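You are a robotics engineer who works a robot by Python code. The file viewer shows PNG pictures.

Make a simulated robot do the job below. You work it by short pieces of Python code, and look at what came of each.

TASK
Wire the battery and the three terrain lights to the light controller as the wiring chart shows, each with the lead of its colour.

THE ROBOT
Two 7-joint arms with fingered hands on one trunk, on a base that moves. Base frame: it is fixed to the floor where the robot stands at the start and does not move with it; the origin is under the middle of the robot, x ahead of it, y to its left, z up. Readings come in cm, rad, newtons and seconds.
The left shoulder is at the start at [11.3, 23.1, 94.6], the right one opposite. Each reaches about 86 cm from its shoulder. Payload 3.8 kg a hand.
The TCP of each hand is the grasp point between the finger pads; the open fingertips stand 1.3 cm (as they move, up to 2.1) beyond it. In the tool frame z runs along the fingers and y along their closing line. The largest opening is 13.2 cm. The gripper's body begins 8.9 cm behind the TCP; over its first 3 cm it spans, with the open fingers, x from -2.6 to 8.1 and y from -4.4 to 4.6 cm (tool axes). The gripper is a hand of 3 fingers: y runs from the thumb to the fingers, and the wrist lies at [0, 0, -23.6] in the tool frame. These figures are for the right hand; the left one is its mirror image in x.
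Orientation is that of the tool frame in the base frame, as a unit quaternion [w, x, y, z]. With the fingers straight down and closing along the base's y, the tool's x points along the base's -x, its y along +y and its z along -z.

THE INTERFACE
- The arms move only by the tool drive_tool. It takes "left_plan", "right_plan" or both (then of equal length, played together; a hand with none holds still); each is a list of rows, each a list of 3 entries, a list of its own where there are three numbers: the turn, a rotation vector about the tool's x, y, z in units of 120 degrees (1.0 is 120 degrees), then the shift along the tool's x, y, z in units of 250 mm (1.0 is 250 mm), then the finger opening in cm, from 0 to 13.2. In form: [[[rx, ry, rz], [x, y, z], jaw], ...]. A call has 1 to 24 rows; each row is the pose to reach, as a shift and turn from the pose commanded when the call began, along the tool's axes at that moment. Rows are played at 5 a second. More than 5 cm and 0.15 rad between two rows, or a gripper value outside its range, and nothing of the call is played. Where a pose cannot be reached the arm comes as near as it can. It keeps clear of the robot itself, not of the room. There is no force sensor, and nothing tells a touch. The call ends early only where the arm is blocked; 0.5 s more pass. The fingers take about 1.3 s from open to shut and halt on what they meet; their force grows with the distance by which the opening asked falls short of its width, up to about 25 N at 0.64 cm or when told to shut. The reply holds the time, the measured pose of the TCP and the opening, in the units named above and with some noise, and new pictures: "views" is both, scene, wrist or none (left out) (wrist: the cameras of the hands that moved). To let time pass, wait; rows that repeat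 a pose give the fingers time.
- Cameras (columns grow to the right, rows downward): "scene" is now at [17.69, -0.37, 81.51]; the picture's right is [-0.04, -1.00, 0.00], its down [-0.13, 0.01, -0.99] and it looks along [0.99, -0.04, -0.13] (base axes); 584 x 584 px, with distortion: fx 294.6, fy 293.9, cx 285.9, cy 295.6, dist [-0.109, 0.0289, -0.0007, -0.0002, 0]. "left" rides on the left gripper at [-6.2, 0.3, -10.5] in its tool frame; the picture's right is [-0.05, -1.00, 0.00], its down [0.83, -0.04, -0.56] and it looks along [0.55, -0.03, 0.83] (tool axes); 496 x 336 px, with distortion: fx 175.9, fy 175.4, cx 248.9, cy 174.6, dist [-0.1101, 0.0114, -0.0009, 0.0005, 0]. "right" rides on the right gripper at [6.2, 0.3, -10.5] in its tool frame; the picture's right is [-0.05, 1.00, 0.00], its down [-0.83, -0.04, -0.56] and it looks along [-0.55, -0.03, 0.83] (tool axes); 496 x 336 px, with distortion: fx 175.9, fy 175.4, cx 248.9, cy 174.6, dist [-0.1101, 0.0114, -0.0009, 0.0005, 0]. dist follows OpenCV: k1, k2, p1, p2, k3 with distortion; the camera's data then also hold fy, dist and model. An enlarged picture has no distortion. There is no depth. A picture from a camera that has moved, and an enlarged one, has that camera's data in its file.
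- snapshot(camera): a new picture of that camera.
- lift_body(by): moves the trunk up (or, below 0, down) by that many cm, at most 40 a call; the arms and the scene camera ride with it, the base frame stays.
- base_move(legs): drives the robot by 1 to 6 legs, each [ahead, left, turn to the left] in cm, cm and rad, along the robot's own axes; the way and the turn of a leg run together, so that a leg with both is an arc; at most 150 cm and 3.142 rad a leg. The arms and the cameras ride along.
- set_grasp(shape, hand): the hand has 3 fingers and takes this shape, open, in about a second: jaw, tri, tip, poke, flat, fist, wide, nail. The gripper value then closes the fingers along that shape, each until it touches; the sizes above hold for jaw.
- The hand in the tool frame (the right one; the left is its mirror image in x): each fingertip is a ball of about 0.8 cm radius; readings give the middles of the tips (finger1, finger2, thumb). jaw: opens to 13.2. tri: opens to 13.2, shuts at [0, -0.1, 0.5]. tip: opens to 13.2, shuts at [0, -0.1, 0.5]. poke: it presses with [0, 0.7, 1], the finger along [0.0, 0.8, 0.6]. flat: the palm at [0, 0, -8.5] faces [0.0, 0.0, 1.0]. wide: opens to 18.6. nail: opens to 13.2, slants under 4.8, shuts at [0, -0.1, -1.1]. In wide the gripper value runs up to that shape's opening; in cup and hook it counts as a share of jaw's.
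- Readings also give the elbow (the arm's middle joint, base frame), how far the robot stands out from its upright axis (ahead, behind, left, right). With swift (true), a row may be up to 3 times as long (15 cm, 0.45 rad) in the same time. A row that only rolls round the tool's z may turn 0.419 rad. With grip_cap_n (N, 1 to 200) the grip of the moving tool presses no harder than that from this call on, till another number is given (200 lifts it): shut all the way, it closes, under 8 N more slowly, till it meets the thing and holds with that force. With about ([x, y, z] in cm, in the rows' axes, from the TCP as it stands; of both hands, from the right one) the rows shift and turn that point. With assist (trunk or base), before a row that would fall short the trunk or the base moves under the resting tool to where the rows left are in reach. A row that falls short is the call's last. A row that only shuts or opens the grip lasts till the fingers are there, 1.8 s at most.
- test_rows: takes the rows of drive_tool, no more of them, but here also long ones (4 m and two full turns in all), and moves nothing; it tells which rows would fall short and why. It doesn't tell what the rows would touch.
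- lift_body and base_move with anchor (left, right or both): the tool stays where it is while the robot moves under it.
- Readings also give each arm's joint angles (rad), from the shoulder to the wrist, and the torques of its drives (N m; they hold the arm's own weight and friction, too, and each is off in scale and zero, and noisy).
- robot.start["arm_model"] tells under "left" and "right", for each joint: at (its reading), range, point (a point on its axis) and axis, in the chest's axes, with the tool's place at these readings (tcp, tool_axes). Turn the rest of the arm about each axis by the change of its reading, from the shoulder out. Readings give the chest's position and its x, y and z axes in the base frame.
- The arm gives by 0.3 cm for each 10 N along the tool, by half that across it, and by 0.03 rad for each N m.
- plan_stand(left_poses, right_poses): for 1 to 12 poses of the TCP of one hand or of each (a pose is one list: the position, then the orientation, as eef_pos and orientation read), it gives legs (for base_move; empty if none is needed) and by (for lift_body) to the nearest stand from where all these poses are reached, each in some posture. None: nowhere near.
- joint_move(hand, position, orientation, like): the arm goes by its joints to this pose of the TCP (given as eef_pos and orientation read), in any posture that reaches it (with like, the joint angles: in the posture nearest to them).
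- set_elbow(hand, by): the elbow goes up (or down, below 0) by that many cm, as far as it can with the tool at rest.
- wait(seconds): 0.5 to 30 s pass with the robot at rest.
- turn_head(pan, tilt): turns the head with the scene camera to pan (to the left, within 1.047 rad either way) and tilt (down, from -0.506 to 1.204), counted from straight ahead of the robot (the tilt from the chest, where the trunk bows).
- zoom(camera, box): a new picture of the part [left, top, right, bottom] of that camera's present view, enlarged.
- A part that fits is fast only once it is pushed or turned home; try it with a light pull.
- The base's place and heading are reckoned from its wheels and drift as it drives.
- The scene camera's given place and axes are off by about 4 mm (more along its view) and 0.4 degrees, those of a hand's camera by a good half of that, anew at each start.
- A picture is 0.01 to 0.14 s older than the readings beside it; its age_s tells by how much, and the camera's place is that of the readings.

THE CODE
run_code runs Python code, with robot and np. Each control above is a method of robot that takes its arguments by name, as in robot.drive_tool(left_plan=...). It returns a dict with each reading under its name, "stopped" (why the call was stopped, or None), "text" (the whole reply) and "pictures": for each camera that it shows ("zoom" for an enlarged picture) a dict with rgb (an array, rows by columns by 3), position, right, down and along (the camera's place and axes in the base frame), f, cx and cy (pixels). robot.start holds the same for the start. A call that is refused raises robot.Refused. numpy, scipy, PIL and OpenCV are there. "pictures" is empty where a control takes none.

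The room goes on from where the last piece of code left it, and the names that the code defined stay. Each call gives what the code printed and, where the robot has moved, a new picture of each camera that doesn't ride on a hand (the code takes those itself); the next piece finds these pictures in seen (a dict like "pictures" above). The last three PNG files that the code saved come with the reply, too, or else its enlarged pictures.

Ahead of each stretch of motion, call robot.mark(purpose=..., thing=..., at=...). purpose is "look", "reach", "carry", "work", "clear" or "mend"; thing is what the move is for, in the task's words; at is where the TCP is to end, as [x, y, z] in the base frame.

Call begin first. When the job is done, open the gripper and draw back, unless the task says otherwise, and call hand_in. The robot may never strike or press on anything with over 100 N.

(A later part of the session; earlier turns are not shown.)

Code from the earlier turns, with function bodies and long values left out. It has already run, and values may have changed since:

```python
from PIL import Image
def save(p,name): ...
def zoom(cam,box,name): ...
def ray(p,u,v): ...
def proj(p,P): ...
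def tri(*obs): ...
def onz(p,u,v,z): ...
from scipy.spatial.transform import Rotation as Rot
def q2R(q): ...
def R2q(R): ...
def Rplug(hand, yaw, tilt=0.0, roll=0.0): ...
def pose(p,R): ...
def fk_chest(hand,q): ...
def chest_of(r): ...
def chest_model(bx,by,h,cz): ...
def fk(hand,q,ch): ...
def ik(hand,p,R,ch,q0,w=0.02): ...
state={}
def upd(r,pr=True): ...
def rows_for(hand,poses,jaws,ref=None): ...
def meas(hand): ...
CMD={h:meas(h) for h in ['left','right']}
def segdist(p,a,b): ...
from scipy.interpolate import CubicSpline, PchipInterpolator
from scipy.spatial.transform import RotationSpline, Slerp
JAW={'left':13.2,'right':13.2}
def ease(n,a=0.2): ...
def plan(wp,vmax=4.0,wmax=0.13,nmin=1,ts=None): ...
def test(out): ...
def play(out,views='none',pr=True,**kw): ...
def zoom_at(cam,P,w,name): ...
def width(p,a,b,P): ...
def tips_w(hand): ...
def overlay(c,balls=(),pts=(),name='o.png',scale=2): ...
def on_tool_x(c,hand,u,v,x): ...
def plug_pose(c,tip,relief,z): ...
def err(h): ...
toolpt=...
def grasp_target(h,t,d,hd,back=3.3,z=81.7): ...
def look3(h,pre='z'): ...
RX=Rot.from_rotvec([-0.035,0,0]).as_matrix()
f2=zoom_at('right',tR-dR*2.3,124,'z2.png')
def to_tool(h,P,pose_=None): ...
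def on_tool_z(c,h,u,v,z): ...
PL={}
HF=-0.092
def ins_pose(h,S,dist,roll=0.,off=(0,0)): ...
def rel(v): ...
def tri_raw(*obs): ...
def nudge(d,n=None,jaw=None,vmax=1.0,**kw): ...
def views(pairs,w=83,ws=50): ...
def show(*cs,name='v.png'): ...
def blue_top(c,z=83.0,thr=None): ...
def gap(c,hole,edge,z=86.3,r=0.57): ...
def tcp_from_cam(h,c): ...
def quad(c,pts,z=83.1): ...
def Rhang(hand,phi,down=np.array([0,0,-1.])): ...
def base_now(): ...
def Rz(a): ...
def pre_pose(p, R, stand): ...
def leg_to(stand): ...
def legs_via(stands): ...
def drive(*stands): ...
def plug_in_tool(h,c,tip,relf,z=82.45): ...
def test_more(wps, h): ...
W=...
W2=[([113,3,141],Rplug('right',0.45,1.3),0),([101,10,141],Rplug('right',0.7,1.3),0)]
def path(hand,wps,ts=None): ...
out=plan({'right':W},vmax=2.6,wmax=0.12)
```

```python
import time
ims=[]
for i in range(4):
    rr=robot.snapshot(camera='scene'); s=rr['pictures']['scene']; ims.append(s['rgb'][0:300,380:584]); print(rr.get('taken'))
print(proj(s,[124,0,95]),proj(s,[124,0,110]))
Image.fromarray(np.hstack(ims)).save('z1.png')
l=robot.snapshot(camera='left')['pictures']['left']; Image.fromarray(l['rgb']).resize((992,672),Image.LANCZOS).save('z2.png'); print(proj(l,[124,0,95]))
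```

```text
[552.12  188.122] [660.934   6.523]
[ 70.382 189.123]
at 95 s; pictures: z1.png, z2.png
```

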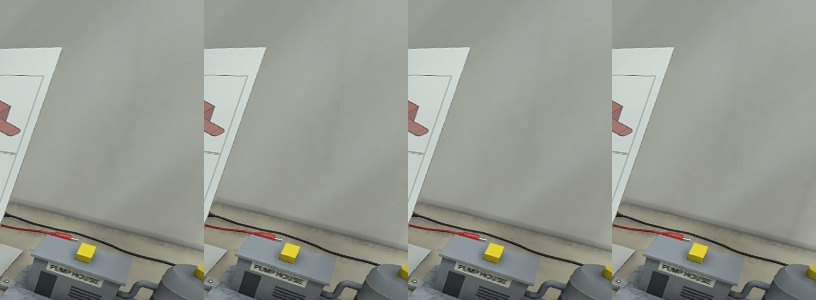

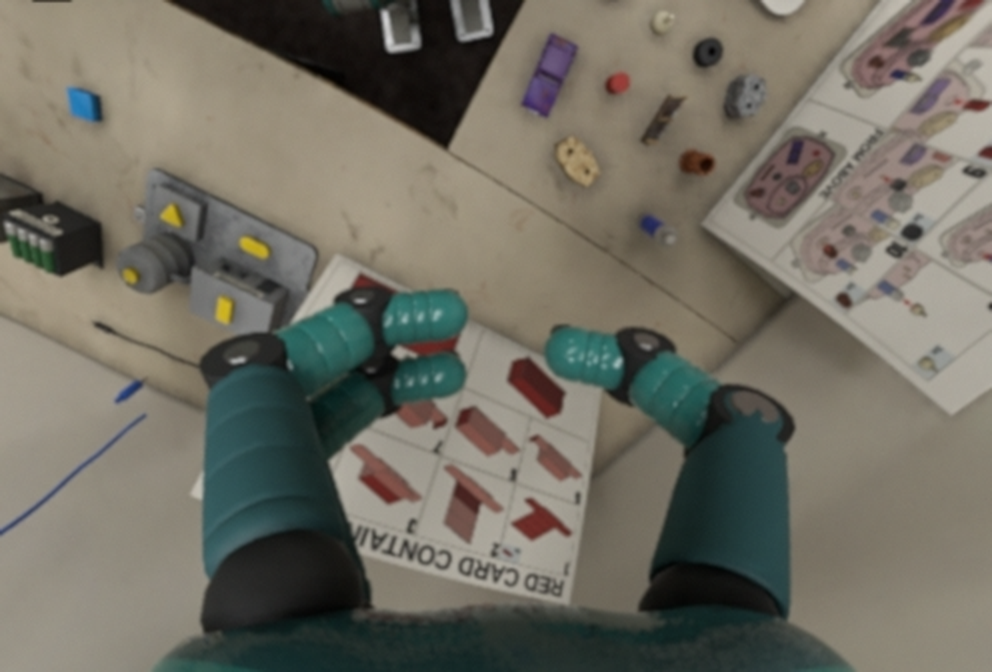

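```python
ims=[]
for i in range(4):
    c=zoom('left',[10,150,134,234],'z2.png'); ims.append(c['rgb'])
Image.fromarray(np.vstack([np.hstack(ims[:2]),np.hstack(ims[2:])])).save('z2.png')
s=robot.snapshot(camera='scene'); save(s['pictures']['scene'],'z1.png'); print(s['text'])
```

```text
taken
at 99 s; pictures: z2.png, z1.png
```

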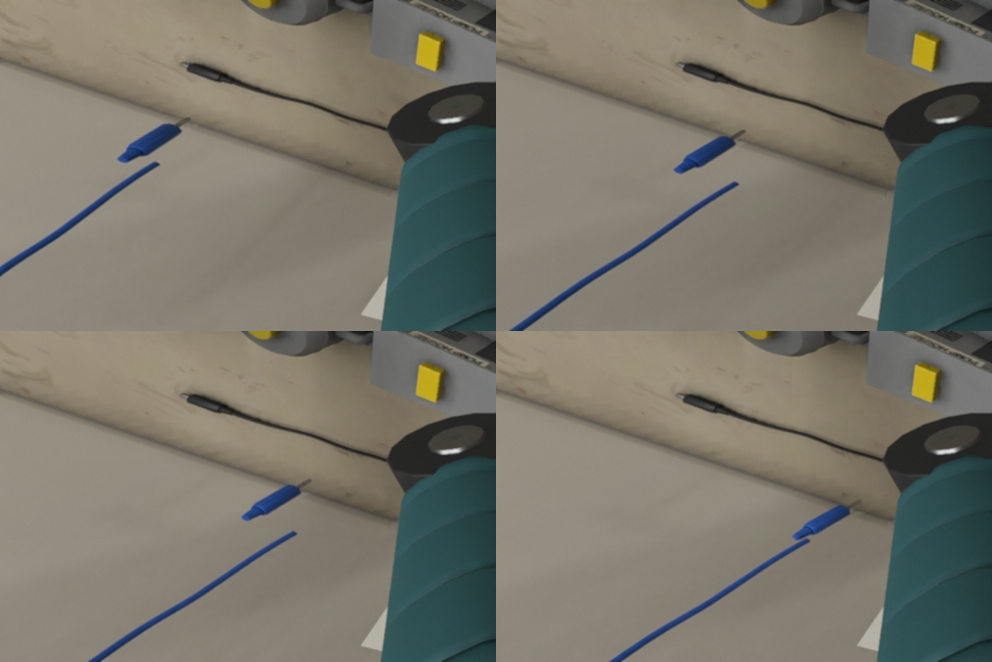

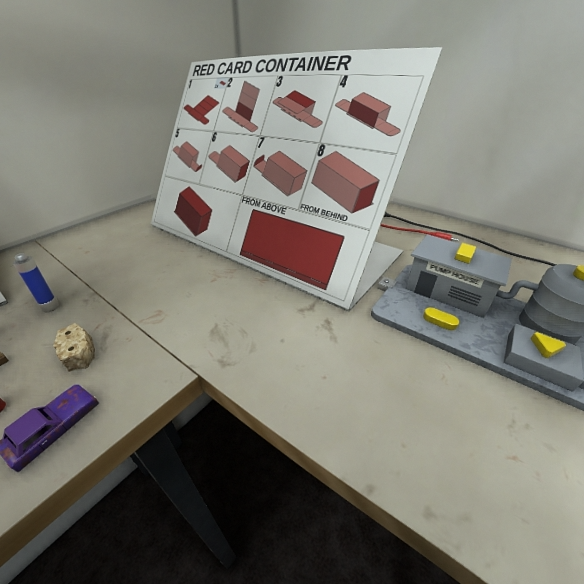

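```python
def blue_pts(c,box):
    x0,y0,x1,y1=box; rgb=c['rgb'][y0:y1,x0:x1].astype(int); m=(rgb[...,2]-rgb[...,0]>35)&(rgb[...,2]-rgb[...,1]>20)
    v,u=np.nonzero(m); return u+x0,v+y0
tr=[]
for i in range(30):
    c=robot.snapshot(camera='left')['pictures']['left']; u,v=blue_pts(c,(0,160,125,260))
    if len(u): k=np.argmin(v-0.5*u); o,d=ray(c,u[k],v[k]); P=o+d*(124-o[0])/d[0]; tr.append((round(P[1],1),round(P[2],1)))
print([(float(a),float(b)) for a,b in tr])
```

```text
[(2.1, 95.7), (1.5, 95.7), (-0.0, 95.8), (-2.0, 95.7), (-2.8, 95.8), (-3.6, 95.9), (-4.5, 96.0), (-4.9, 96.3), (-5.1, 96.4), (-4.9, 96.3), (-4.7, 96.1), (-3.7, 96.3), (-3.3, 96.1), (-1.8, 96.0), (-0.2, 95.9), (1.3, 95.8), (1.9, 95.8), (3.3, 95.8), (3.8, 95.9), (4.4, 96.0), (4.4, 96.0), (4.0, 95.8), (3.4, 95.7), (2.9, 95.7), (1.5, 95.7), (0.7, 95.7), (-0.8, 95.8), (-1.6, 95.9), (-3.0, 95.9), (-3.7, 96.0)]
at 104 s; pictures: none, as the robot has not moved
```

```python
def shaped(h,wps,n=24,box=6,ts=None):
    f=path(h,wps,ts); v=np.convolve(np.ones(n-box+1),np.ones(box)); s=np.cumsum(v)/v.sum()
    return [f(x) for x in s]
Wc=[([112,3.5,139],Rplug('right',0.25,1.3),0),([102,7,137.5],Rplug('right',0.3,1.3),0),([96.5,9,132],Rplug('right',0.3,1.3),0)]
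Wl=[([96,4,125],Rplug('right',0.1,1.15),0),([95.5,-10,116],Rplug('right',-0.3,0.8),0),([95,-22,104],Rplug('right',-0.7,0.5),0),([95,-29,95],Rplug('right',-0.9,0.3),0)]
test_more(Wc+Wl,'right')
c=chest_of(state); q=np.array(state['right_joint angles'])
for p,R,j in Wc+Wl:
    q,e1,e2=ik('right',np.array(p,float),R,c,q,w=0.1); print(p,q.round(2),e1,e2,fk('right',q,c)[2][3].round(0))
q,e1,e2=ik('left',np.array([95,4,81.5]),Rplug('left',1.57),c,np.array(state['left_joint angles']),w=0.1); print(q.round(2),e1,e2,fk('left',q,c)[2][3].round(0))
```

```text
right hand would fall short: row 5, 6, 7 (row 5: joint 1, 4 at its end (1 is at the shoulder); short by 14.8 cm and 0.454 rad; the last pose is in reach with the trunk moved by -25.0 cm; with assist the robot looks for a place from which the rows are in reach)
right fingertips at the last pose, as now bent (base frame): [[94.7, -27.2, 95.8], [96.2, -29.0, 96.4], [93.6, -29.5, 96.4]]
[112, 3.5, 139] [ 2.8   1.38 -1.8   2.22  1.21 -1.56  0.01] 0.0 0.0 [ 95. -31. 143.]
[102, 7, 137.5] [ 2.91  1.18 -1.71  2.32  1.4  -1.66  0.25] 0.0 0.0 [ 92. -27. 148.]
[96.5, 9, 132] [ 2.92  0.97 -1.68  2.42  1.49 -1.71  0.56] 0.0 0.0 [ 89. -21. 150.]
[96, 4, 125] [ 2.91  0.91 -1.71  2.51  1.72 -1.73  0.81] 0.0 0.0 [ 89. -19. 150.]
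[95.5, -10, 116] [ 2.97  1.11 -2.    2.51  2.06 -1.64  0.86] 4.17 0.096 [ 91. -25. 149.]
[95, -22, 104] [ 2.93  1.74 -2.57  2.51  1.78 -1.71  0.77] 7.81 0.197 [ 96. -41. 134.]
[95, -29, 95] [ 2.63  2.57 -2.5   2.51  1.25 -1.94  0.41] 5.74 0.149 [ 84. -49. 113.]
[ 1.66  0.12 -1.58  1.54  1.45 -1.28  1.22] 0.0 0.0 [ 83.  30. 114.]
at 107 s; pictures: scene
```

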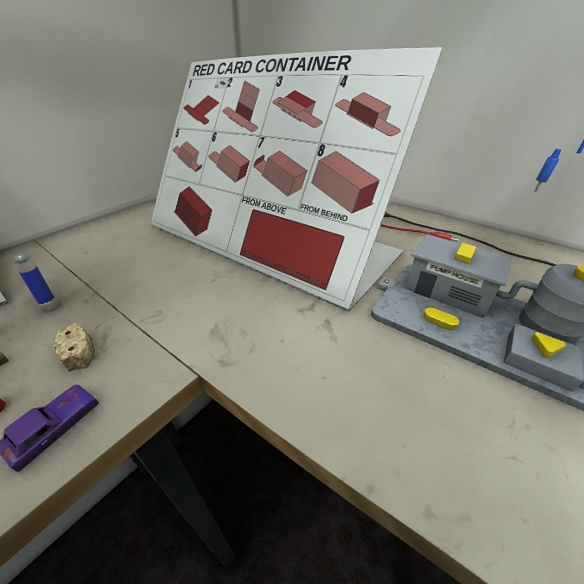

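```python
Wc=[([112,2,139],Rplug('right',0.25,1.3),0),([101,9,138],Rplug('right',0.4,1.2),0),([97,22,133],Rplug('right',0.5,1.1),0)]
Wl=[([96.5,19,125],Rplug('right',0.2,0.85),0),([96,10,116],Rplug('right',-0.25,0.5),0),([96,-2,104],Rplug('right',-0.7,0.2),0),([96,-10,94],Rplug('right',-0.9,0.0),0)]
test_more(Wc+Wl,'right')
q=np.array(state['right_joint angles'])
for p,R,j in Wc+Wl:
    q,e1,e2=ik('right',np.array(p,float),R,c,q,w=0.1); print(p,q.round(2),e1,e2,fk('right',q,c)[2][3].round(0),fk('right',q,c)[2][5].round(0))
for p in ([88,44,108],[95,21,81.5]):
    q,e1,e2=ik('left',np.array(p),Rplug('left',1.5),c,np.array(state['left_joint angles']),w=0.1); print(q.round(2),e1,e2,fk('left',q,c)[2][3].round(0))
test_more([([86,47,110],Rplug('left',1.3),2.3),([95,21,81.5],Rplug('left',1.5),2.3)],'left')
```

```text
right hand would fall short: row 7 (row 7: joint 3, 4 at its end (1 is at the shoulder); short by 7.7 cm and 0.157 rad; another posture of the arm reaches the last pose; with assist the robot looks for a place from which the rows are in reach)
right fingertips at the last pose, as now bent (base frame): [[95.9, -8.5, 95.1], [97.4, -10.4, 95.0], [94.9, -10.8, 95.2]]
[112, 2, 139] [ 2.82  1.43 -1.8   2.24  1.21 -1.56 -0.02] 0.0 0.0 [ 95. -33. 142.] [ 90.  -4. 145.]
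[101, 9, 138] [ 2.9   1.19 -1.67  2.23  1.49 -1.57  0.12] 0.0 0.0 [ 92. -27. 147.] [ 81.   0. 147.]
[97, 22, 133] [ 2.77  0.81 -1.65  2.    1.48 -1.45  0.23] 0.0 0.0 [ 91. -15. 149.] [ 79.  12. 144.]
[96.5, 19, 125] [ 2.72  0.71 -1.69  1.94  1.73 -1.56  0.44] 0.0 0.0 [ 91. -11. 148.] [ 79.  15. 141.]
[96, 10, 116] [ 2.62  0.84 -1.77  2.07  2.02 -1.53  0.78] 0.0 0.0 [ 95. -14. 146.] [ 85.  13. 137.]
[96, -2, 104] [ 2.44  1.22 -1.98  2.45  1.93 -1.26  1.16] 0.0 0.0 [101. -25. 140.] [ 92.   1. 127.]
[96, -10, 94] [ 2.46  1.43 -2.57  2.51  1.66 -0.88  1.09] 1.74 0.046 [101. -32. 137.] [ 99.  -9. 118.]
[ 1.95  1.26 -1.51  1.74  1.93 -1.56  0.24] 0.0 0.0 [ 59.  50. 131.]
[ 1.56  0.54 -1.56  1.69  1.42 -1.26  0.87] 0.0 0.0 [ 76.  42. 115.]
every row is in reach
left fingertips at the last pose, as now bent (base frame): [[96.9, 19.6, 82.5], [97.0, 22.0, 82.5], [92.9, 21.1, 82.6]]
at 111 s; pictures: scene
```

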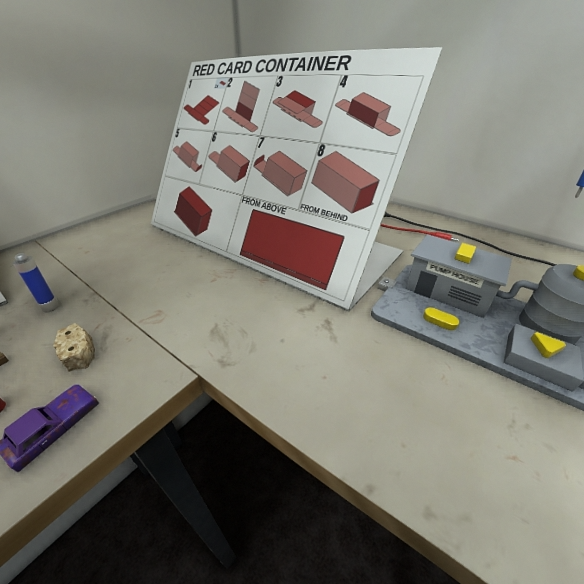

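```python
Wc=[([112,2,139],Rplug('right',0.25,1.3),0),([101.5,9,138],Rplug('right',0.4,1.2),0),([97.5,22,131.5],Rplug('right',0.4,1.1),0)]
Wl=[([97.5,14,124.5],Rplug('right',0.05,0.85),0),([98,3,117],Rplug('right',-0.45,0.55),0),([100,-6,106],Rplug('right',-0.9,0.4),0),([102,-11,95],Rplug('right',-1.1,0.3),0)]
test_more(Wc+Wl,'right')
out={'right':shaped('right',Wc),'left':shaped('left',[([87,46,108],Rplug('left',1.4),2.3)],n=18,box=4)}
out['left']+= [out['left'][-1]]*6
robot.mark(purpose='carry',thing='blue lead',at=[97.5,22,131.5])
if test(out):
    r=play(out)
    ims=[];tr=[]
    for i in range(14):
        s=robot.snapshot(camera='scene')['pictures']['scene']; l=robot.snapshot(camera='left')['pictures']['left']
        ims.append(s['rgb'][100:400,150:400])
    Image.fromarray(np.vstack([np.hstack(ims[:7]),np.hstack(ims[7:])])).save('z1.png')
```

```text
every row is in reach
right fingertips at the last pose, as now bent (base frame): [[102.1, -9.3, 95.6], [103.2, -11.3, 96.4], [100.6, -11.3, 96.2]]
24 rows: every row is in reach
left fingertips at the last pose, as now bent (base frame): [[88.8, 44.4, 109.0], [89.2, 46.8, 109.0], [84.9, 46.3, 109.1]]
right fingertips at the last pose, as now bent (base frame): [[96.0, 22.5, 130.8], [97.0, 22.9, 132.9], [97.2, 20.5, 131.9]]
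left [87.09, 45.92, 108.08] plugdir [ 0.172  0.985 -0.004] z [ 0.001 -0.004 -1.   ] gap 2.39 q [1.93, 1.299, -1.499, 1.719, 1.923, -1.571, 0.084] elb [57.64, 51.0, 130.3]
right [97.58, 22.16, 131.41] plugdir [0.421 0.181 0.889] z [ 0.821  0.34  -0.458] gap 0.46 q [2.641, 0.747, -1.524, 1.96, 1.421, -1.653, 0.293] elb [93.31, -11.51, 146.32]
t 120.3 stopped None base [61.38, -0.68, 0.562] chest [60.53, -1.03, 117.54]
right err [ 0.08  0.16 -0.09] [-0.007  0.002 -0.005] tips [[1.2, 0.93, -1.1], [-1.29, 0.86, -1.03], [0.09, -1.33, -1.25]]
left err [ 0.09 -0.08  0.08] [-0.004 -0.001 -0.002] tips [[-1.13, 2.06, -1.1], [1.16, 2.01, -1.11], [0.07, -2.1, -1.15]]
at 122 s; pictures: scene, z1.png
```

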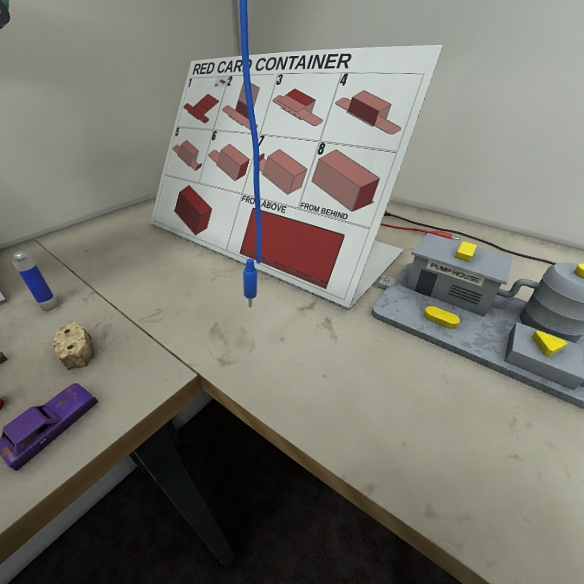

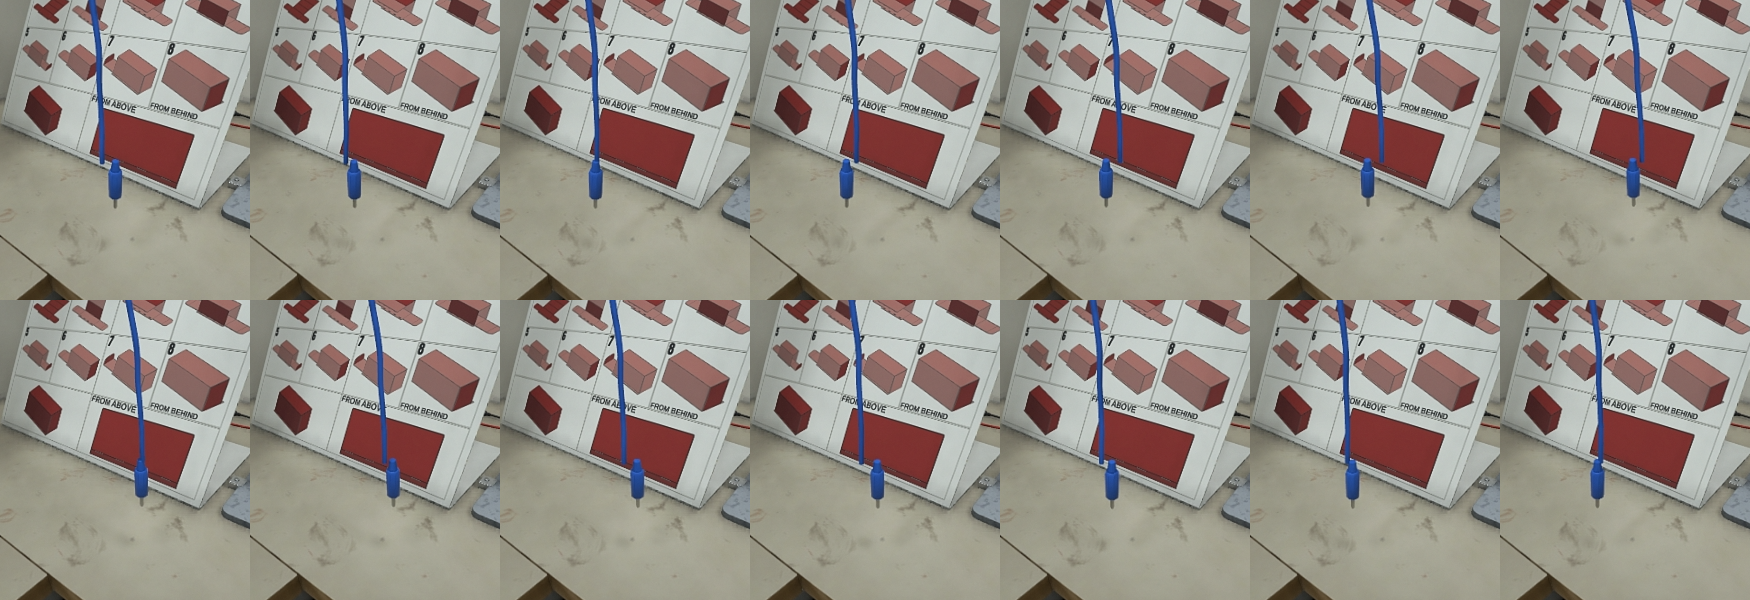

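```python
print(onz(seen['scene'],270,306,88.0))
h2b=zoom_at('right',toolpt('right',[-1,0,-0.7]),124,'z2.png')
Wl=[([97.5,20.5,126],Rplug('right',0.3,1.0),0)]+Wl
Wl[1]=([97.5,13,123],Rplug('right',0.05,0.85),0)
out=plan({'right':Wl},vmax=3.0,wmax=0.12)
robot.mark(purpose='carry',thing='blue lead, free end onto the table',at=[102,-11,95])
if test(out):
    r=play(out)
    q1=zoom_at('scene',[96,20,82.4],140,'z1.png'); h2c=zoom_at('right',toolpt('right',[-1,0,-0.7]),124,'z3.png')
```

```text
[93.96 21.3  88.  ]
27 rows: every row is in reach
right fingertips at the last pose, as now bent (base frame): [[102.1, -9.3, 95.6], [103.2, -11.3, 96.4], [100.6, -11.3, 96.2]]
left [87.14, 45.98, 107.85] plugdir [ 0.172  0.985 -0.004] z [ 0.001 -0.004 -1.   ] gap 2.39 q [1.911, 1.286, -1.508, 1.71, 1.92, -1.56, 0.077] elb [57.55, 50.57, 130.81]
right [101.93, -10.96, 95.0] plugdir [ 0.431 -0.852  0.297] z [ 0.134 -0.266 -0.955] gap 0.41 q [1.997, 1.417, -1.969, 2.443, 1.56, -1.396, 1.431] elb [104.2, -30.84, 131.06]
t 130.5 stopped None base [61.38, -0.68, 0.562] chest [60.15, -1.23, 117.82]
right err [-0.07  0.04  0.  ] [-0.002 -0.001 -0.003] tips [[1.26, 0.83, -1.1], [-1.14, 0.91, -1.06], [-0.02, -1.34, -1.18]]
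at 131 s; pictures: scene, z2.png, z1.png, z3.png
```

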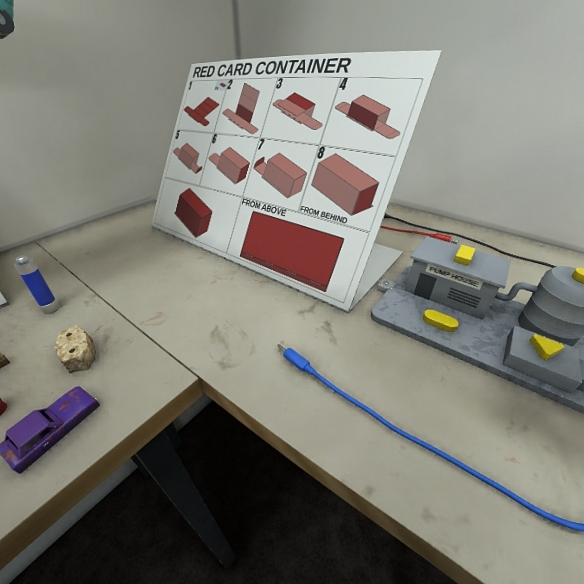

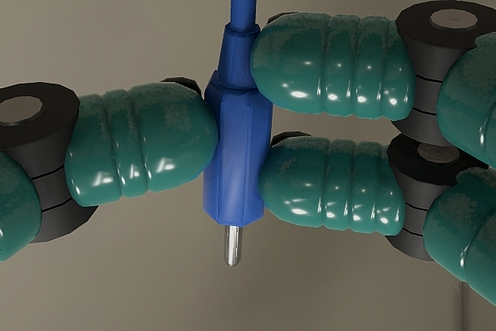

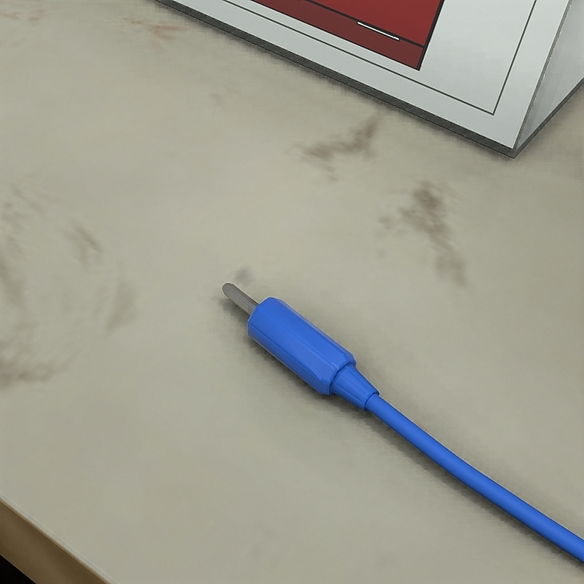

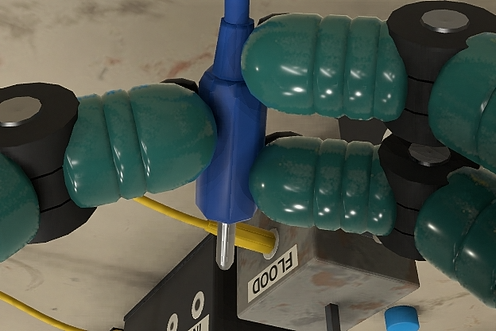

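```python
tB,dB,hB,lB=plug_pose(q1,(225,287),(371,402),82.45); print(tB,hB,lB)
g=tB-dB*3.3; R=Rplug('left',hB)@RX
robot.mark(purpose='reach',thing='blue lead, free plug',at=[float(g[0]),float(g[1]),81.5])
out=plan({'left':[([g[0]-1.5,g[1]+4,93],Rplug('left',hB),2.3),([g[0],g[1],83.4],R,2.3)]},vmax=3.6)
if test(out):
    r=play(out); tq=np.array(state['left_joint torques']); print(tq)
    e1=zoom_at('left',tB-dB*2.3,124,'z2.png'); print(tcp_from_cam('left',e1)[0])
```

```text
[95.13 21.37 82.45] 1.3198947319428644 4.913857954804962
16 rows: every row is in reach
left fingertips at the last pose, as now bent (base frame): [[95.9, 16.5, 84.5], [96.5, 18.8, 84.5], [92.2, 18.6, 84.5]]
left [94.33, 18.24, 83.26] plugdir [ 0.253  0.968 -0.003] z [ 0.034 -0.012 -0.999] gap 2.39 q [1.712, 0.524, -1.691, 1.773, 1.494, -1.131, 0.805] elb [77.44, 40.47, 119.15]
right [101.94, -10.96, 94.99] plugdir [ 0.431 -0.852  0.298] z [ 0.133 -0.267 -0.954] gap 0.41 q [2.007, 1.426, -1.963, 2.452, 1.564, -1.403, 1.433] elb [104.45, -30.79, 131.26]
t 134.9 stopped None base [61.38, -0.68, 0.562] chest [60.34, -1.12, 117.58]
left err [ 0.02  0.07 -0.14] [-0.003 -0.    -0.005] tips [[-1.13, 2.06, -1.1], [1.16, 2.01, -1.11], [0.07, -2.1, -1.15]]
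[14.51  3.89  7.67 -0.73  0.01  0.08 -0.04]
[94.434 18.106 83.157]
at 135 s; pictures: scene, z2.png
```

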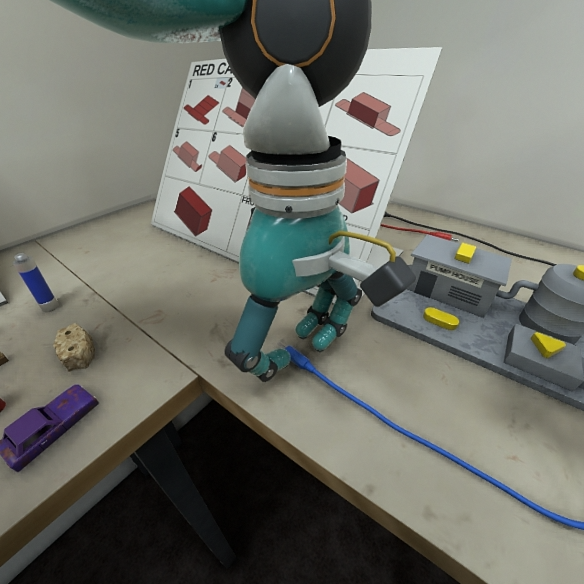

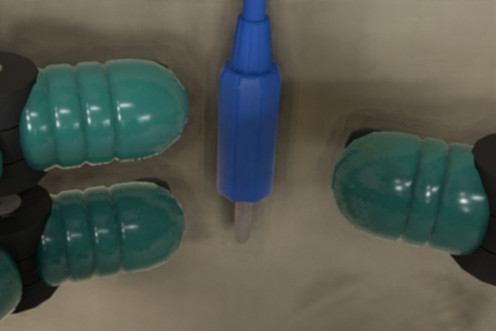

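```python
def cam_tool_z(h,c,u,v,z):
    p,R=tcp_from_cam(h,c); o,d=ray(c,u,v); o=R.T@(o-p); d=R.T@d; return o+d*(z-o[2])/d[2]
print('L mid',(cam_tool_z('left',e1,188,110,-1.1)[1]+cam_tool_z('left',e1,185,225,-1.1)[1])/2,cam_tool_z('left',e1,332,180,-1.15)[1])
print('R mid',(cam_tool_z('right',f2,306,52,-1.1)[1]+cam_tool_z('right',f2,305,172,-1.1)[1])/2,cam_tool_z('right',f2,164,126,-1.15)[1])
p,R_,a,b,at,bt=plug_in_tool('left',e1,(242,243),(255,17)); print('now',at,bt,np.linalg.norm(a-b))
```

```text
L mid 0.933136386675729 -1.5028907437364722
R mid 1.086058061922847 -1.3013920975664799
now [ 3.037 -0.138  0.688] [-1.978 -0.113  0.713] 5.015695365550027
at 135 s; pictures: none, as the robot has not moved
```

```python
p=CMD['left'][0]+R_[:,1]*0.24-R_[:,0]*0.5; p2_=p.copy(); p2_[2]=81.55; p[2]=82.9
r=play(plan({'left':[(p,CMD['left'][1],2.3),(p2_,CMD['left'][1],2.3)]},vmax=0.8)); print(np.array(state['left_joint torques'])-tq)
f5=zoom_at('left',tB-dB*2.3,124,'z2.png'); print(tcp_from_cam('left',f5)[0])
```

```text
left [94.3, 17.49, 81.61] plugdir [ 0.248  0.969 -0.001] z [ 0.033 -0.01  -0.999] gap 2.46 q [1.695, 0.485, -1.719, 1.74, 1.477, -1.105, 0.815] elb [77.95, 39.9, 118.01]
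right [101.9, -10.97, 94.99] plugdir [ 0.431 -0.852  0.298] z [ 0.133 -0.267 -0.954] gap 0.41 q [2.005, 1.424, -1.963, 2.45, 1.564, -1.401, 1.433] elb [104.29, -30.82, 130.83]
t 135.9 stopped None base [61.37, -0.68, 0.562] chest [60.29, -1.23, 117.75]
left err [-0.12 -0.14  0.06] [-0.001  0.001 -0.   ] tips [[-1.13, 2.06, -1.1], [1.16, 2.01, -1.11], [-0.09, -2.09, -1.35]]
[-1.31 -0.37 -1.37  0.54 -0.35  0.25  0.09]
[94.564 17.694 81.538]
at 136 s; pictures: scene, z2.png
```

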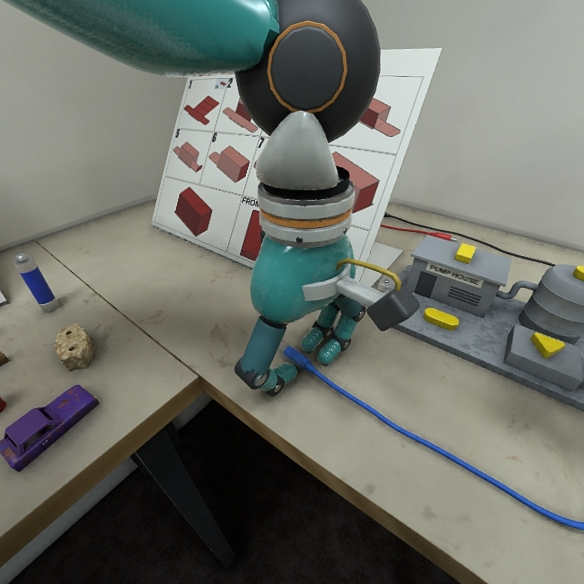

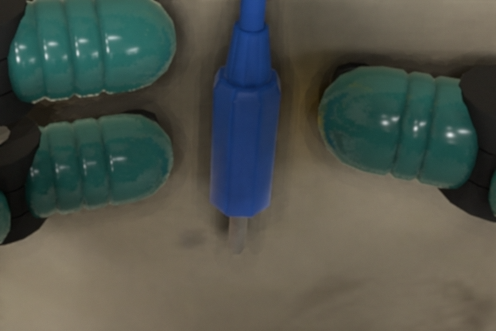

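```python
print(plug_in_tool('left',f5,(237,253),(251,30))[4:])
r=play({'left':[(CMD['left'][0],CMD['left'][1],0.0)]},grip_cap_n=5,pr=False); print(state['left_finger_gap'])
robot.mark(purpose='carry',thing='blue lead',at=[94.4,17.6,85])
out={'left':[(CMD['left'][0]+[0,0,z],CMD['left'][1],0) for z in [0.3,0.9,1.7,2.5,3.3]]}
r=play(out)
h1=zoom_at('left',toolpt('left',[1,0,-0.7]),124,'z1.png'); h2=zoom_at('right',toolpt('right',[-1,0,-0.7]),124,'z2.png'); h3=zoom_at('scene',toolpt('left',[1,0,-0.7]),90,'z3.png')
```

```text
(array([ 3.701, -0.326, -0.939]), array([-1.273, -0.263, -0.916]))
1.45
left [94.36, 17.6, 84.89] plugdir [ 0.25   0.968 -0.004] z [ 0.033 -0.013 -0.999] gap 0.47 q [1.74, 0.518, -1.677, 1.784, 1.52, -1.145, 0.817] elb [77.94, 40.16, 120.03]
right [101.94, -10.96, 95.01] plugdir [ 0.43  -0.852  0.299] z [ 0.135 -0.267 -0.954] gap 0.41 q [2.005, 1.426, -1.963, 2.45, 1.564, -1.401, 1.433] elb [104.49, -30.9, 131.15]
t 138.0 stopped None base [61.38, -0.68, 0.562] chest [60.34, -1.22, 117.74]
left err [-0.06 -0.03  0.04] [-0.004  0.001 -0.002] tips [[-1.21, 0.78, -1.05], [1.2, 0.87, -1.15], [-0.09, -1.36, -1.13]]
at 138 s; pictures: scene, z1.png, z2.png, z3.png
```

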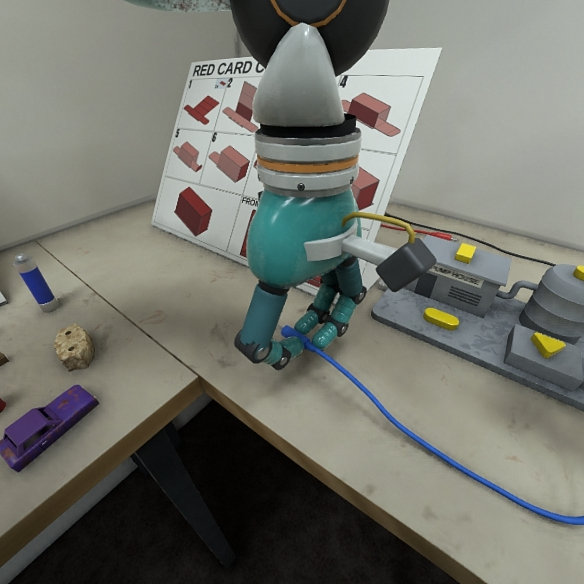

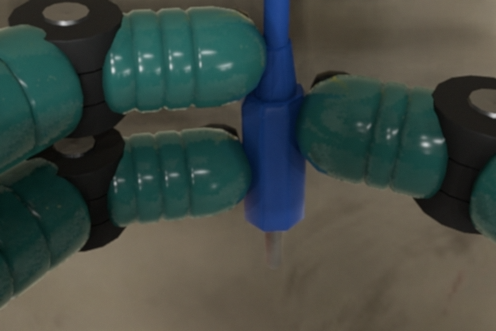

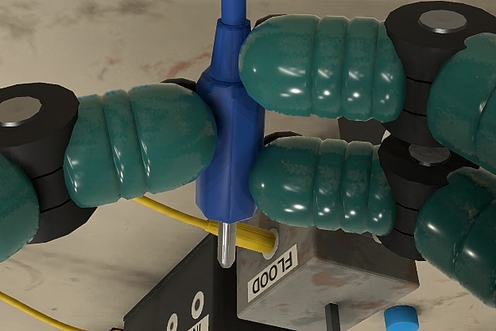

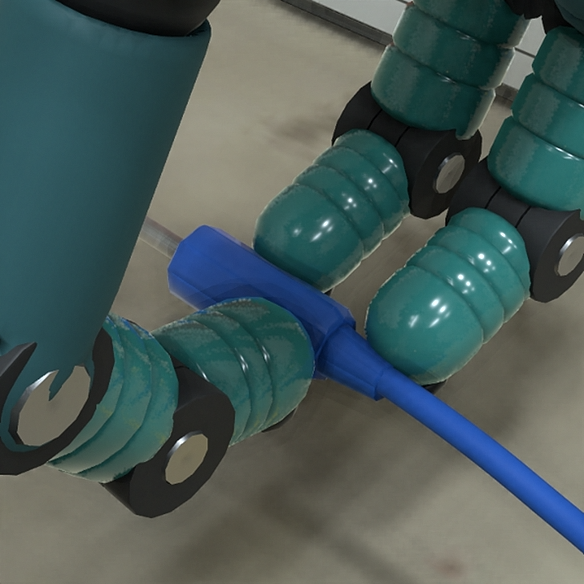

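```python
tp=tri((h1,274,268),(h3,143,226)); rl=tri((h1,279,42),(h3,385,383)); print(to_tool('left',tp[0]),to_tool('left',rl[0]),tp[1],rl[1])
standI=(58,-50,-0.09)
cR=pre_pose([99,-60,104],Rplug('right',HF),standI); cL=pre_pose([99,-38,106],Rplug('left',HF),standI); print(cR[0],cL[0])
wp={'left':[([93,21,95],Rplug('left',1.1),0),(*cL,0)],'right':[([102,-3,100],Rplug('right',-0.45,0.15),0),(*cR,0)]}
out=plan(wp,vmax=2.8,wmax=0.11,ts={'left':[0.42,1],'right':[0.42,1]})
print([round(float(np.linalg.norm(a[0]-b[0])),1) for a,b in zip(out['left'],out['right'])])
robot.mark(purpose='carry',thing='blue lead',at=[99,-60,104])
if test(out):
    r=play(out)
    h1=zoom_at('left',toolpt('left',[1,0,-0.7]),124,'z1.png'); h2=zoom_at('right',toolpt('right',[-1,0,-0.7]),124,'z2.png')
```

```text
[ 3.38 -0.65 -0.84] [-1.29 -0.39 -0.71] [0.07, 0.07] [0.15, 0.15]
[100.038  16.249 104.   ] [ 86.688  33.736 106.   ]
[31.2, 30.9, 30.4, 29.7, 28.9, 28.1, 27.4, 26.7, 25.9, 25.2, 24.6, 24.0, 23.5, 23.1, 22.8, 22.5, 22.3, 22.2, 22.1, 22.1]
20 rows: every row is in reach
left fingertips at the last pose, as now bent (base frame): [[86.1, 32.4, 107.0], [88.2, 33.6, 107.0], [85.9, 34.9, 107.1]]
right fingertips at the last pose, as now bent (base frame): [[98.7, 16.4, 105.0], [100.7, 17.7, 105.0], [100.8, 15.2, 105.1]]
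left [86.55, 33.77, 105.93] plugdir [ 0.849  0.529 -0.005] z [-0.003 -0.005 -1.   ] gap 0.44 q [1.894, 1.164, -1.41, 1.99, 1.908, -1.51, -0.354] elb [61.38, 49.83, 129.98]
right [99.99, 16.32, 103.92] plugdir [ 0.847  0.532 -0.001] z [ 0.001 -0.002 -1.   ] gap 0.41 q [2.039, 0.857, -1.593, 1.796, 1.95, -1.367, -0.284] elb [105.39, -12.34, 132.62]
t 142.4 stopped None base [61.38, -0.68, 0.562] chest [60.16, -1.29, 117.81]
left err [-0.14  0.03 -0.07] [-0.005  0.003 -0.003] tips [[-1.21, 0.78, -1.05], [1.2, 0.87, -1.15], [-0.09, -1.36, -1.13]]
right err [-0.05  0.07 -0.08] [-0.002 -0.001  0.001] tips [[1.26, 0.83, -1.1], [-1.17, 0.71, -1.13], [-0.02, -1.34, -1.18]]
at 142 s; pictures: scene, z1.png, z2.png
```

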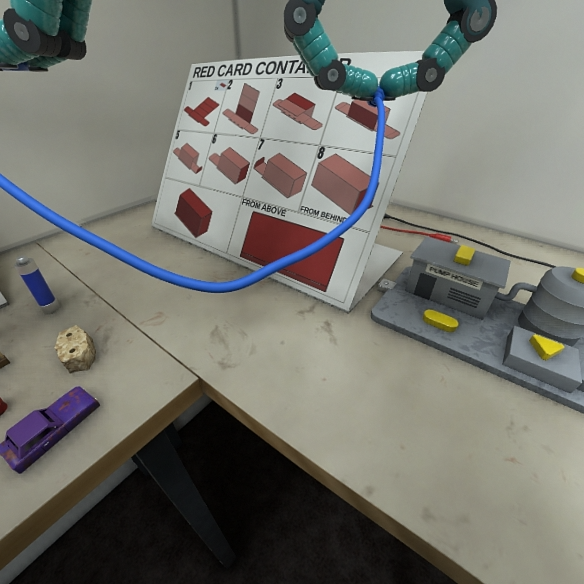

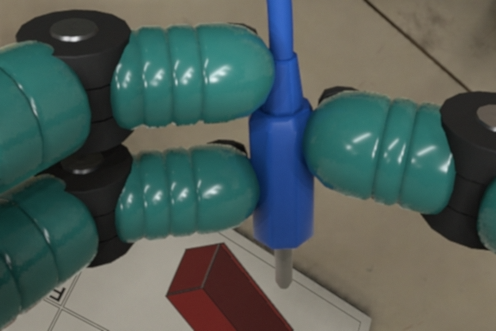

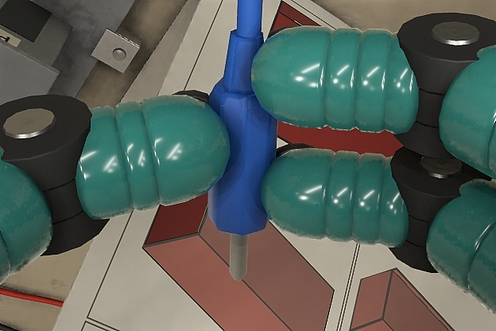

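```python
u1=zoom_at('scene',toolpt('right',[0,0,-0.7]),80,'z3.png'); poseU=meas('right'); h2u=h2
r=drive((55.5,-18,0.25),standI)
u2=zoom('scene',[130,170,470,400],'z1.png'); h2=zoom_at('right',toolpt('right',[-1,0,-0.7]),200,'z2.png')
```

```text
left [98.33, -37.46, 105.85] plugdir [ 0.996 -0.086 -0.006] z [-0.006  0.    -1.   ] gap 0.43 q [1.894, 1.162, -1.412, 1.99, 1.906, -1.51, -0.353] elb [88.05, -9.69, 130.42]
right [98.67, -59.49, 104.03] plugdir [ 0.996 -0.086  0.   ] z [-0.    -0.002 -1.   ] gap 0.41 q [2.039, 0.857, -1.593, 1.796, 1.95, -1.368, -0.284] elb [85.43, -85.56, 132.2]
t 147.6 stopped None base [57.89, -49.63, -0.091] chest [56.16, -49.62, 117.82]
at 148 s; pictures: scene, z3.png, z1.png, z2.png
```

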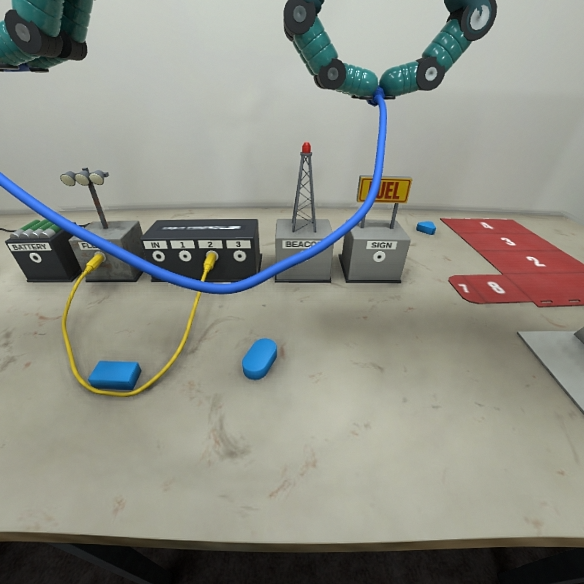

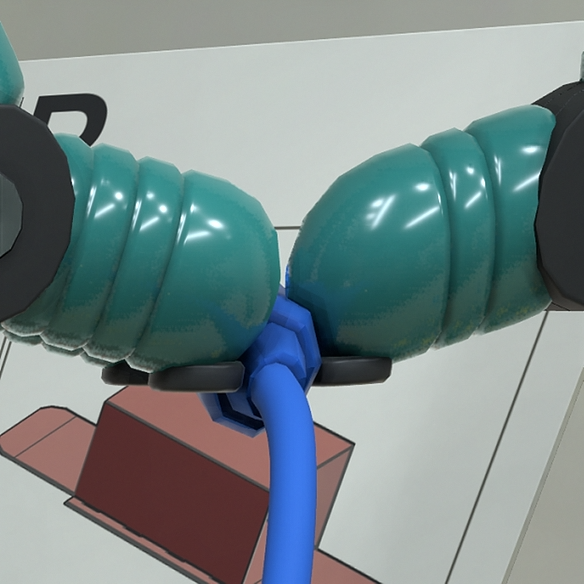

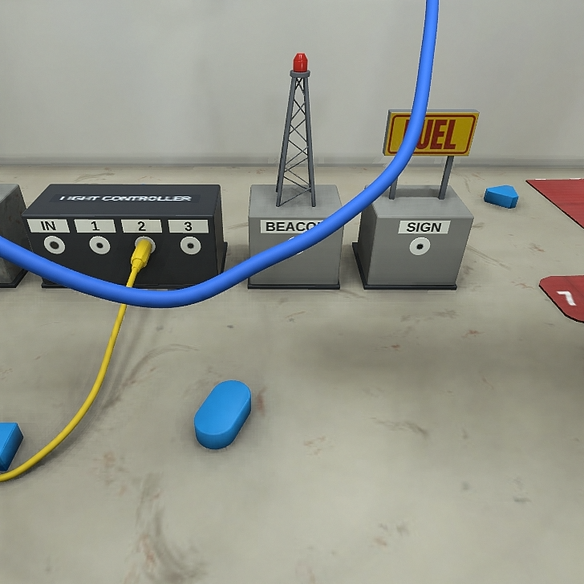

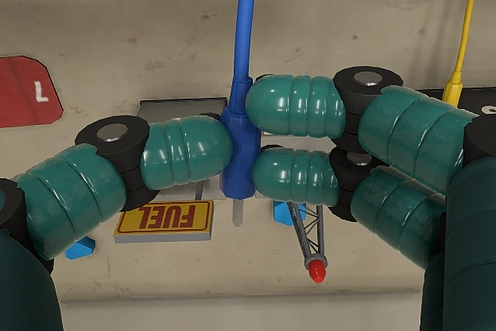

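```python
pU,RU=tcp_from_cam('right',h2u)
def scene_on_toolx(c,u,v,x,p=pU,R=RU):
    o,d=ray(c,u,v); o=R.T@(o-p); d=R.T@d; return (o+d*(x-o[0])/d[0]).round(2)
print('rear ball top/bot',scene_on_toolx(u1,185,170,1.2),scene_on_toolx(u1,190,366,1.2),'nail',scene_on_toolx(u1,196,377,1.2),'thumb nail',scene_on_toolx(u1,355,371,0),'front nail',scene_on_toolx(u1,125,374,-1.2))
print('relief end top',scene_on_toolx(u1,277,326,1.2),'cord start',scene_on_toolx(u1,275,385,1.6),'rear top',scene_on_toolx(u1,285,291,0.4),'front bottom',scene_on_toolx(u1,252,437,-2.2))
u3=zoom_at('scene',toolpt('right',[0,0,-0.4]),44,'z1.png')
u4=zoom('scene',[140,215,270,300],'z2.png')
print('3',onz(u2,190,245,85.8),'SIGN',onz(u2,420,246,85.8),'IN',onz(u2,53,244,85.8),'1',onz(u2,99,244,85.8))
```

```text
rear ball top/bot [ 1.2   1.16 -1.81] [ 1.2   0.86 -0.34] nail [ 1.2   0.79 -0.25] thumb nail [ 0.   -1.12 -0.26] front nail [-1.2   0.99 -0.21]
relief end top [ 1.2   0.08 -0.65] cord start [ 1.6   0.11 -0.2 ] rear top [ 0.4  -0.16 -0.92] front bottom [-2.2  -0.76  0.41]
3 [110.77 -48.49  85.8 ] SIGN [108.95 -66.67  85.8 ] IN [111.93 -37.58  85.8 ] 1 [111.59 -41.24  85.8 ]
at 148 s; pictures: z1.png, z2.png
```

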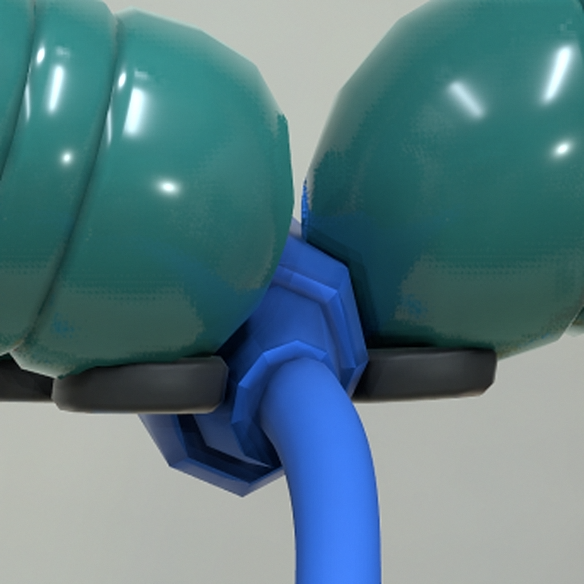

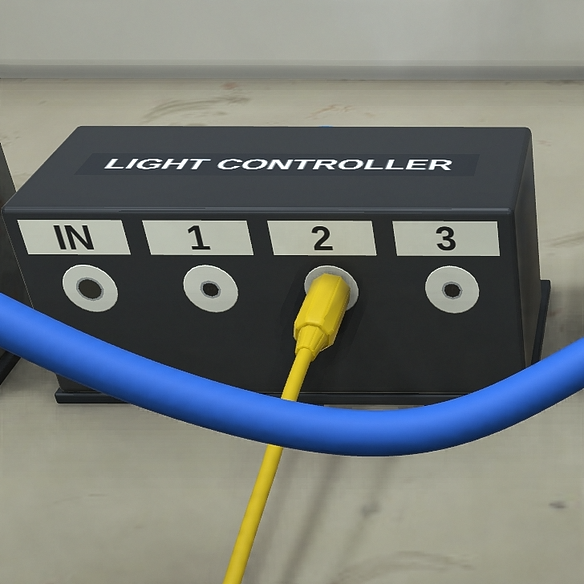

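```python
h2=zoom_at('right',toolpt('right',[-1,0,-0.7]),124,'z2.png'); h1=zoom_at('left',toolpt('left',[1,0,-0.7]),124,'z1.png')
u5=zoom_at('scene',toolpt('left',[0,0,-0.7]),80,'z3.png')
pU,RU=tcp_from_cam('right',h2)
print('shoulder',scene_on_toolx(u3,255,365,0.5,pU,RU),'relief end',scene_on_toolx(u3,283,390,1.5,pU,RU),'nails',scene_on_toolx(u3,140,385,1.2,pU,RU),scene_on_toolx(u3,425,374,0,pU,RU))
from scipy.optimize import brentq
def solve_tip(h,c,tip,relf,zrel,L=5.05):
    b=cam_tool_z(h,c,*relf,zrel); z=brentq(lambda z:np.linalg.norm(cam_tool_z(h,c,*tip,z)-b)-L,-2.5,1.5); a=cam_tool_z(h,c,*tip,z); return a,(a-b)/L,b
print(solve_tip('right',h2u,(237,280),(247,34),-0.22))
```

```text
shoulder [ 0.5   0.12 -0.23] relief end [ 1.5   0.22 -0.15] nails [ 1.2   0.9  -0.16] [ 0.   -0.97 -0.18]
(array([-3.618, -0.658, -0.969]), array([-0.984, -0.098, -0.148]), array([ 1.352, -0.163, -0.22 ]))
at 148 s; pictures: z2.png, z1.png, z3.png
```

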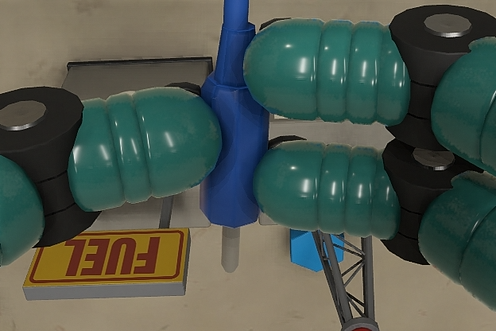

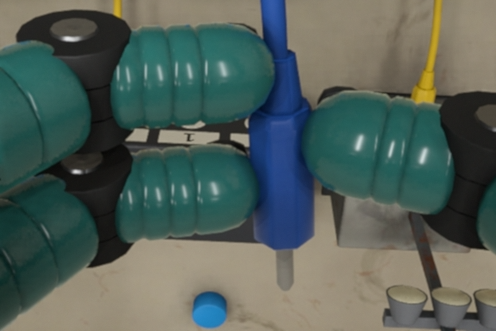

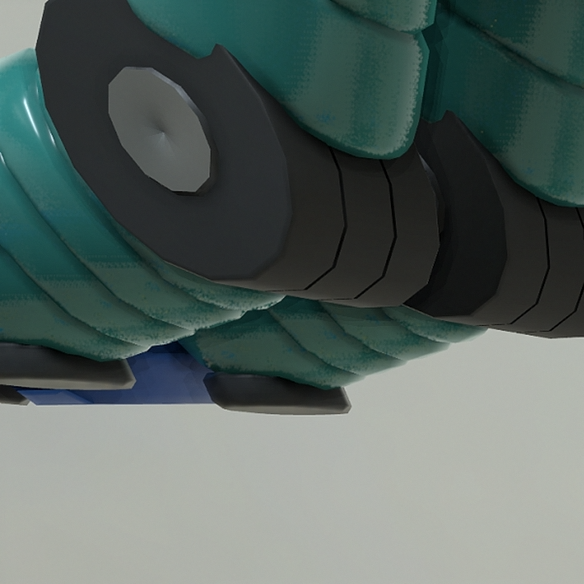

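```python
HF=-0.096; NF=np.array([np.cos(HF),np.sin(HF),0]); LF=np.array([-np.sin(HF),np.cos(HF),0])
a,d,b=solve_tip('right',h2,(230,272),(239,27),-0.2); print(a,d,b)
d2_=np.array([d[0],d[1],d[2]*0.5]); PL['right']=(a+[0.08,0,0.0],d2_/np.linalg.norm(d2_))
SB=np.array([109.64,-57.06,86.3])
pr2=ins_pose('right',SB,2.0,0.2); print(pr2)
out=plan({'right':[([100.5,-58,92],pr2[1],0),(*pr2,0)]},vmax=2.2)
robot.mark(purpose='carry',thing='blue plug to BEACON',at=[float(x) for x in pr2[0]])
if test(out):
    r=play(out)
    i2,j2=views([('right',SB-NF*0.8)],w=100,ws=60); show(i2,j2,name='z1.png')
```

```text
[-3.647 -0.641 -0.938] [-0.985 -0.094 -0.146] [ 1.326 -0.165 -0.2  ]
(array([104.035, -56.095,  85.702]), array([[-0.999, -0.001, -0.055],
       [-0.012,  0.98 ,  0.201],
       [ 0.053,  0.201, -0.978]]))
12 rows: every row is in reach
right fingertips at the last pose, as now bent (base frame): [[102.9, -55.5, 86.9], [105.3, -55.5, 86.8], [104.1, -57.6, 86.5]]
left [98.34, -37.44, 105.85] plugdir [ 0.996 -0.086 -0.006] z [-0.006  0.    -1.   ] gap 0.46 q [1.894, 1.162, -1.412, 1.99, 1.906, -1.51, -0.353] elb [87.89, -9.7, 130.14]
right [103.94, -56.13, 85.74] plugdir [ 0.999  0.008 -0.054] z [-0.054  0.203 -0.978] gap 0.41 q [1.649, 0.661, -1.628, 1.489, 1.799, -1.063, -0.583] elb [88.69, -83.79, 119.12]
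t 150.3 stopped None base [57.89, -49.64, -0.091] chest [56.17, -49.59, 117.83]
right err [-0.1  -0.03  0.04] [ 0.002  0.    -0.005] tips [[1.26, 0.83, -1.1], [-1.17, 0.71, -1.13], [-0.02, -1.34, -1.18]]
at 150 s; pictures: scene, z1.png
```

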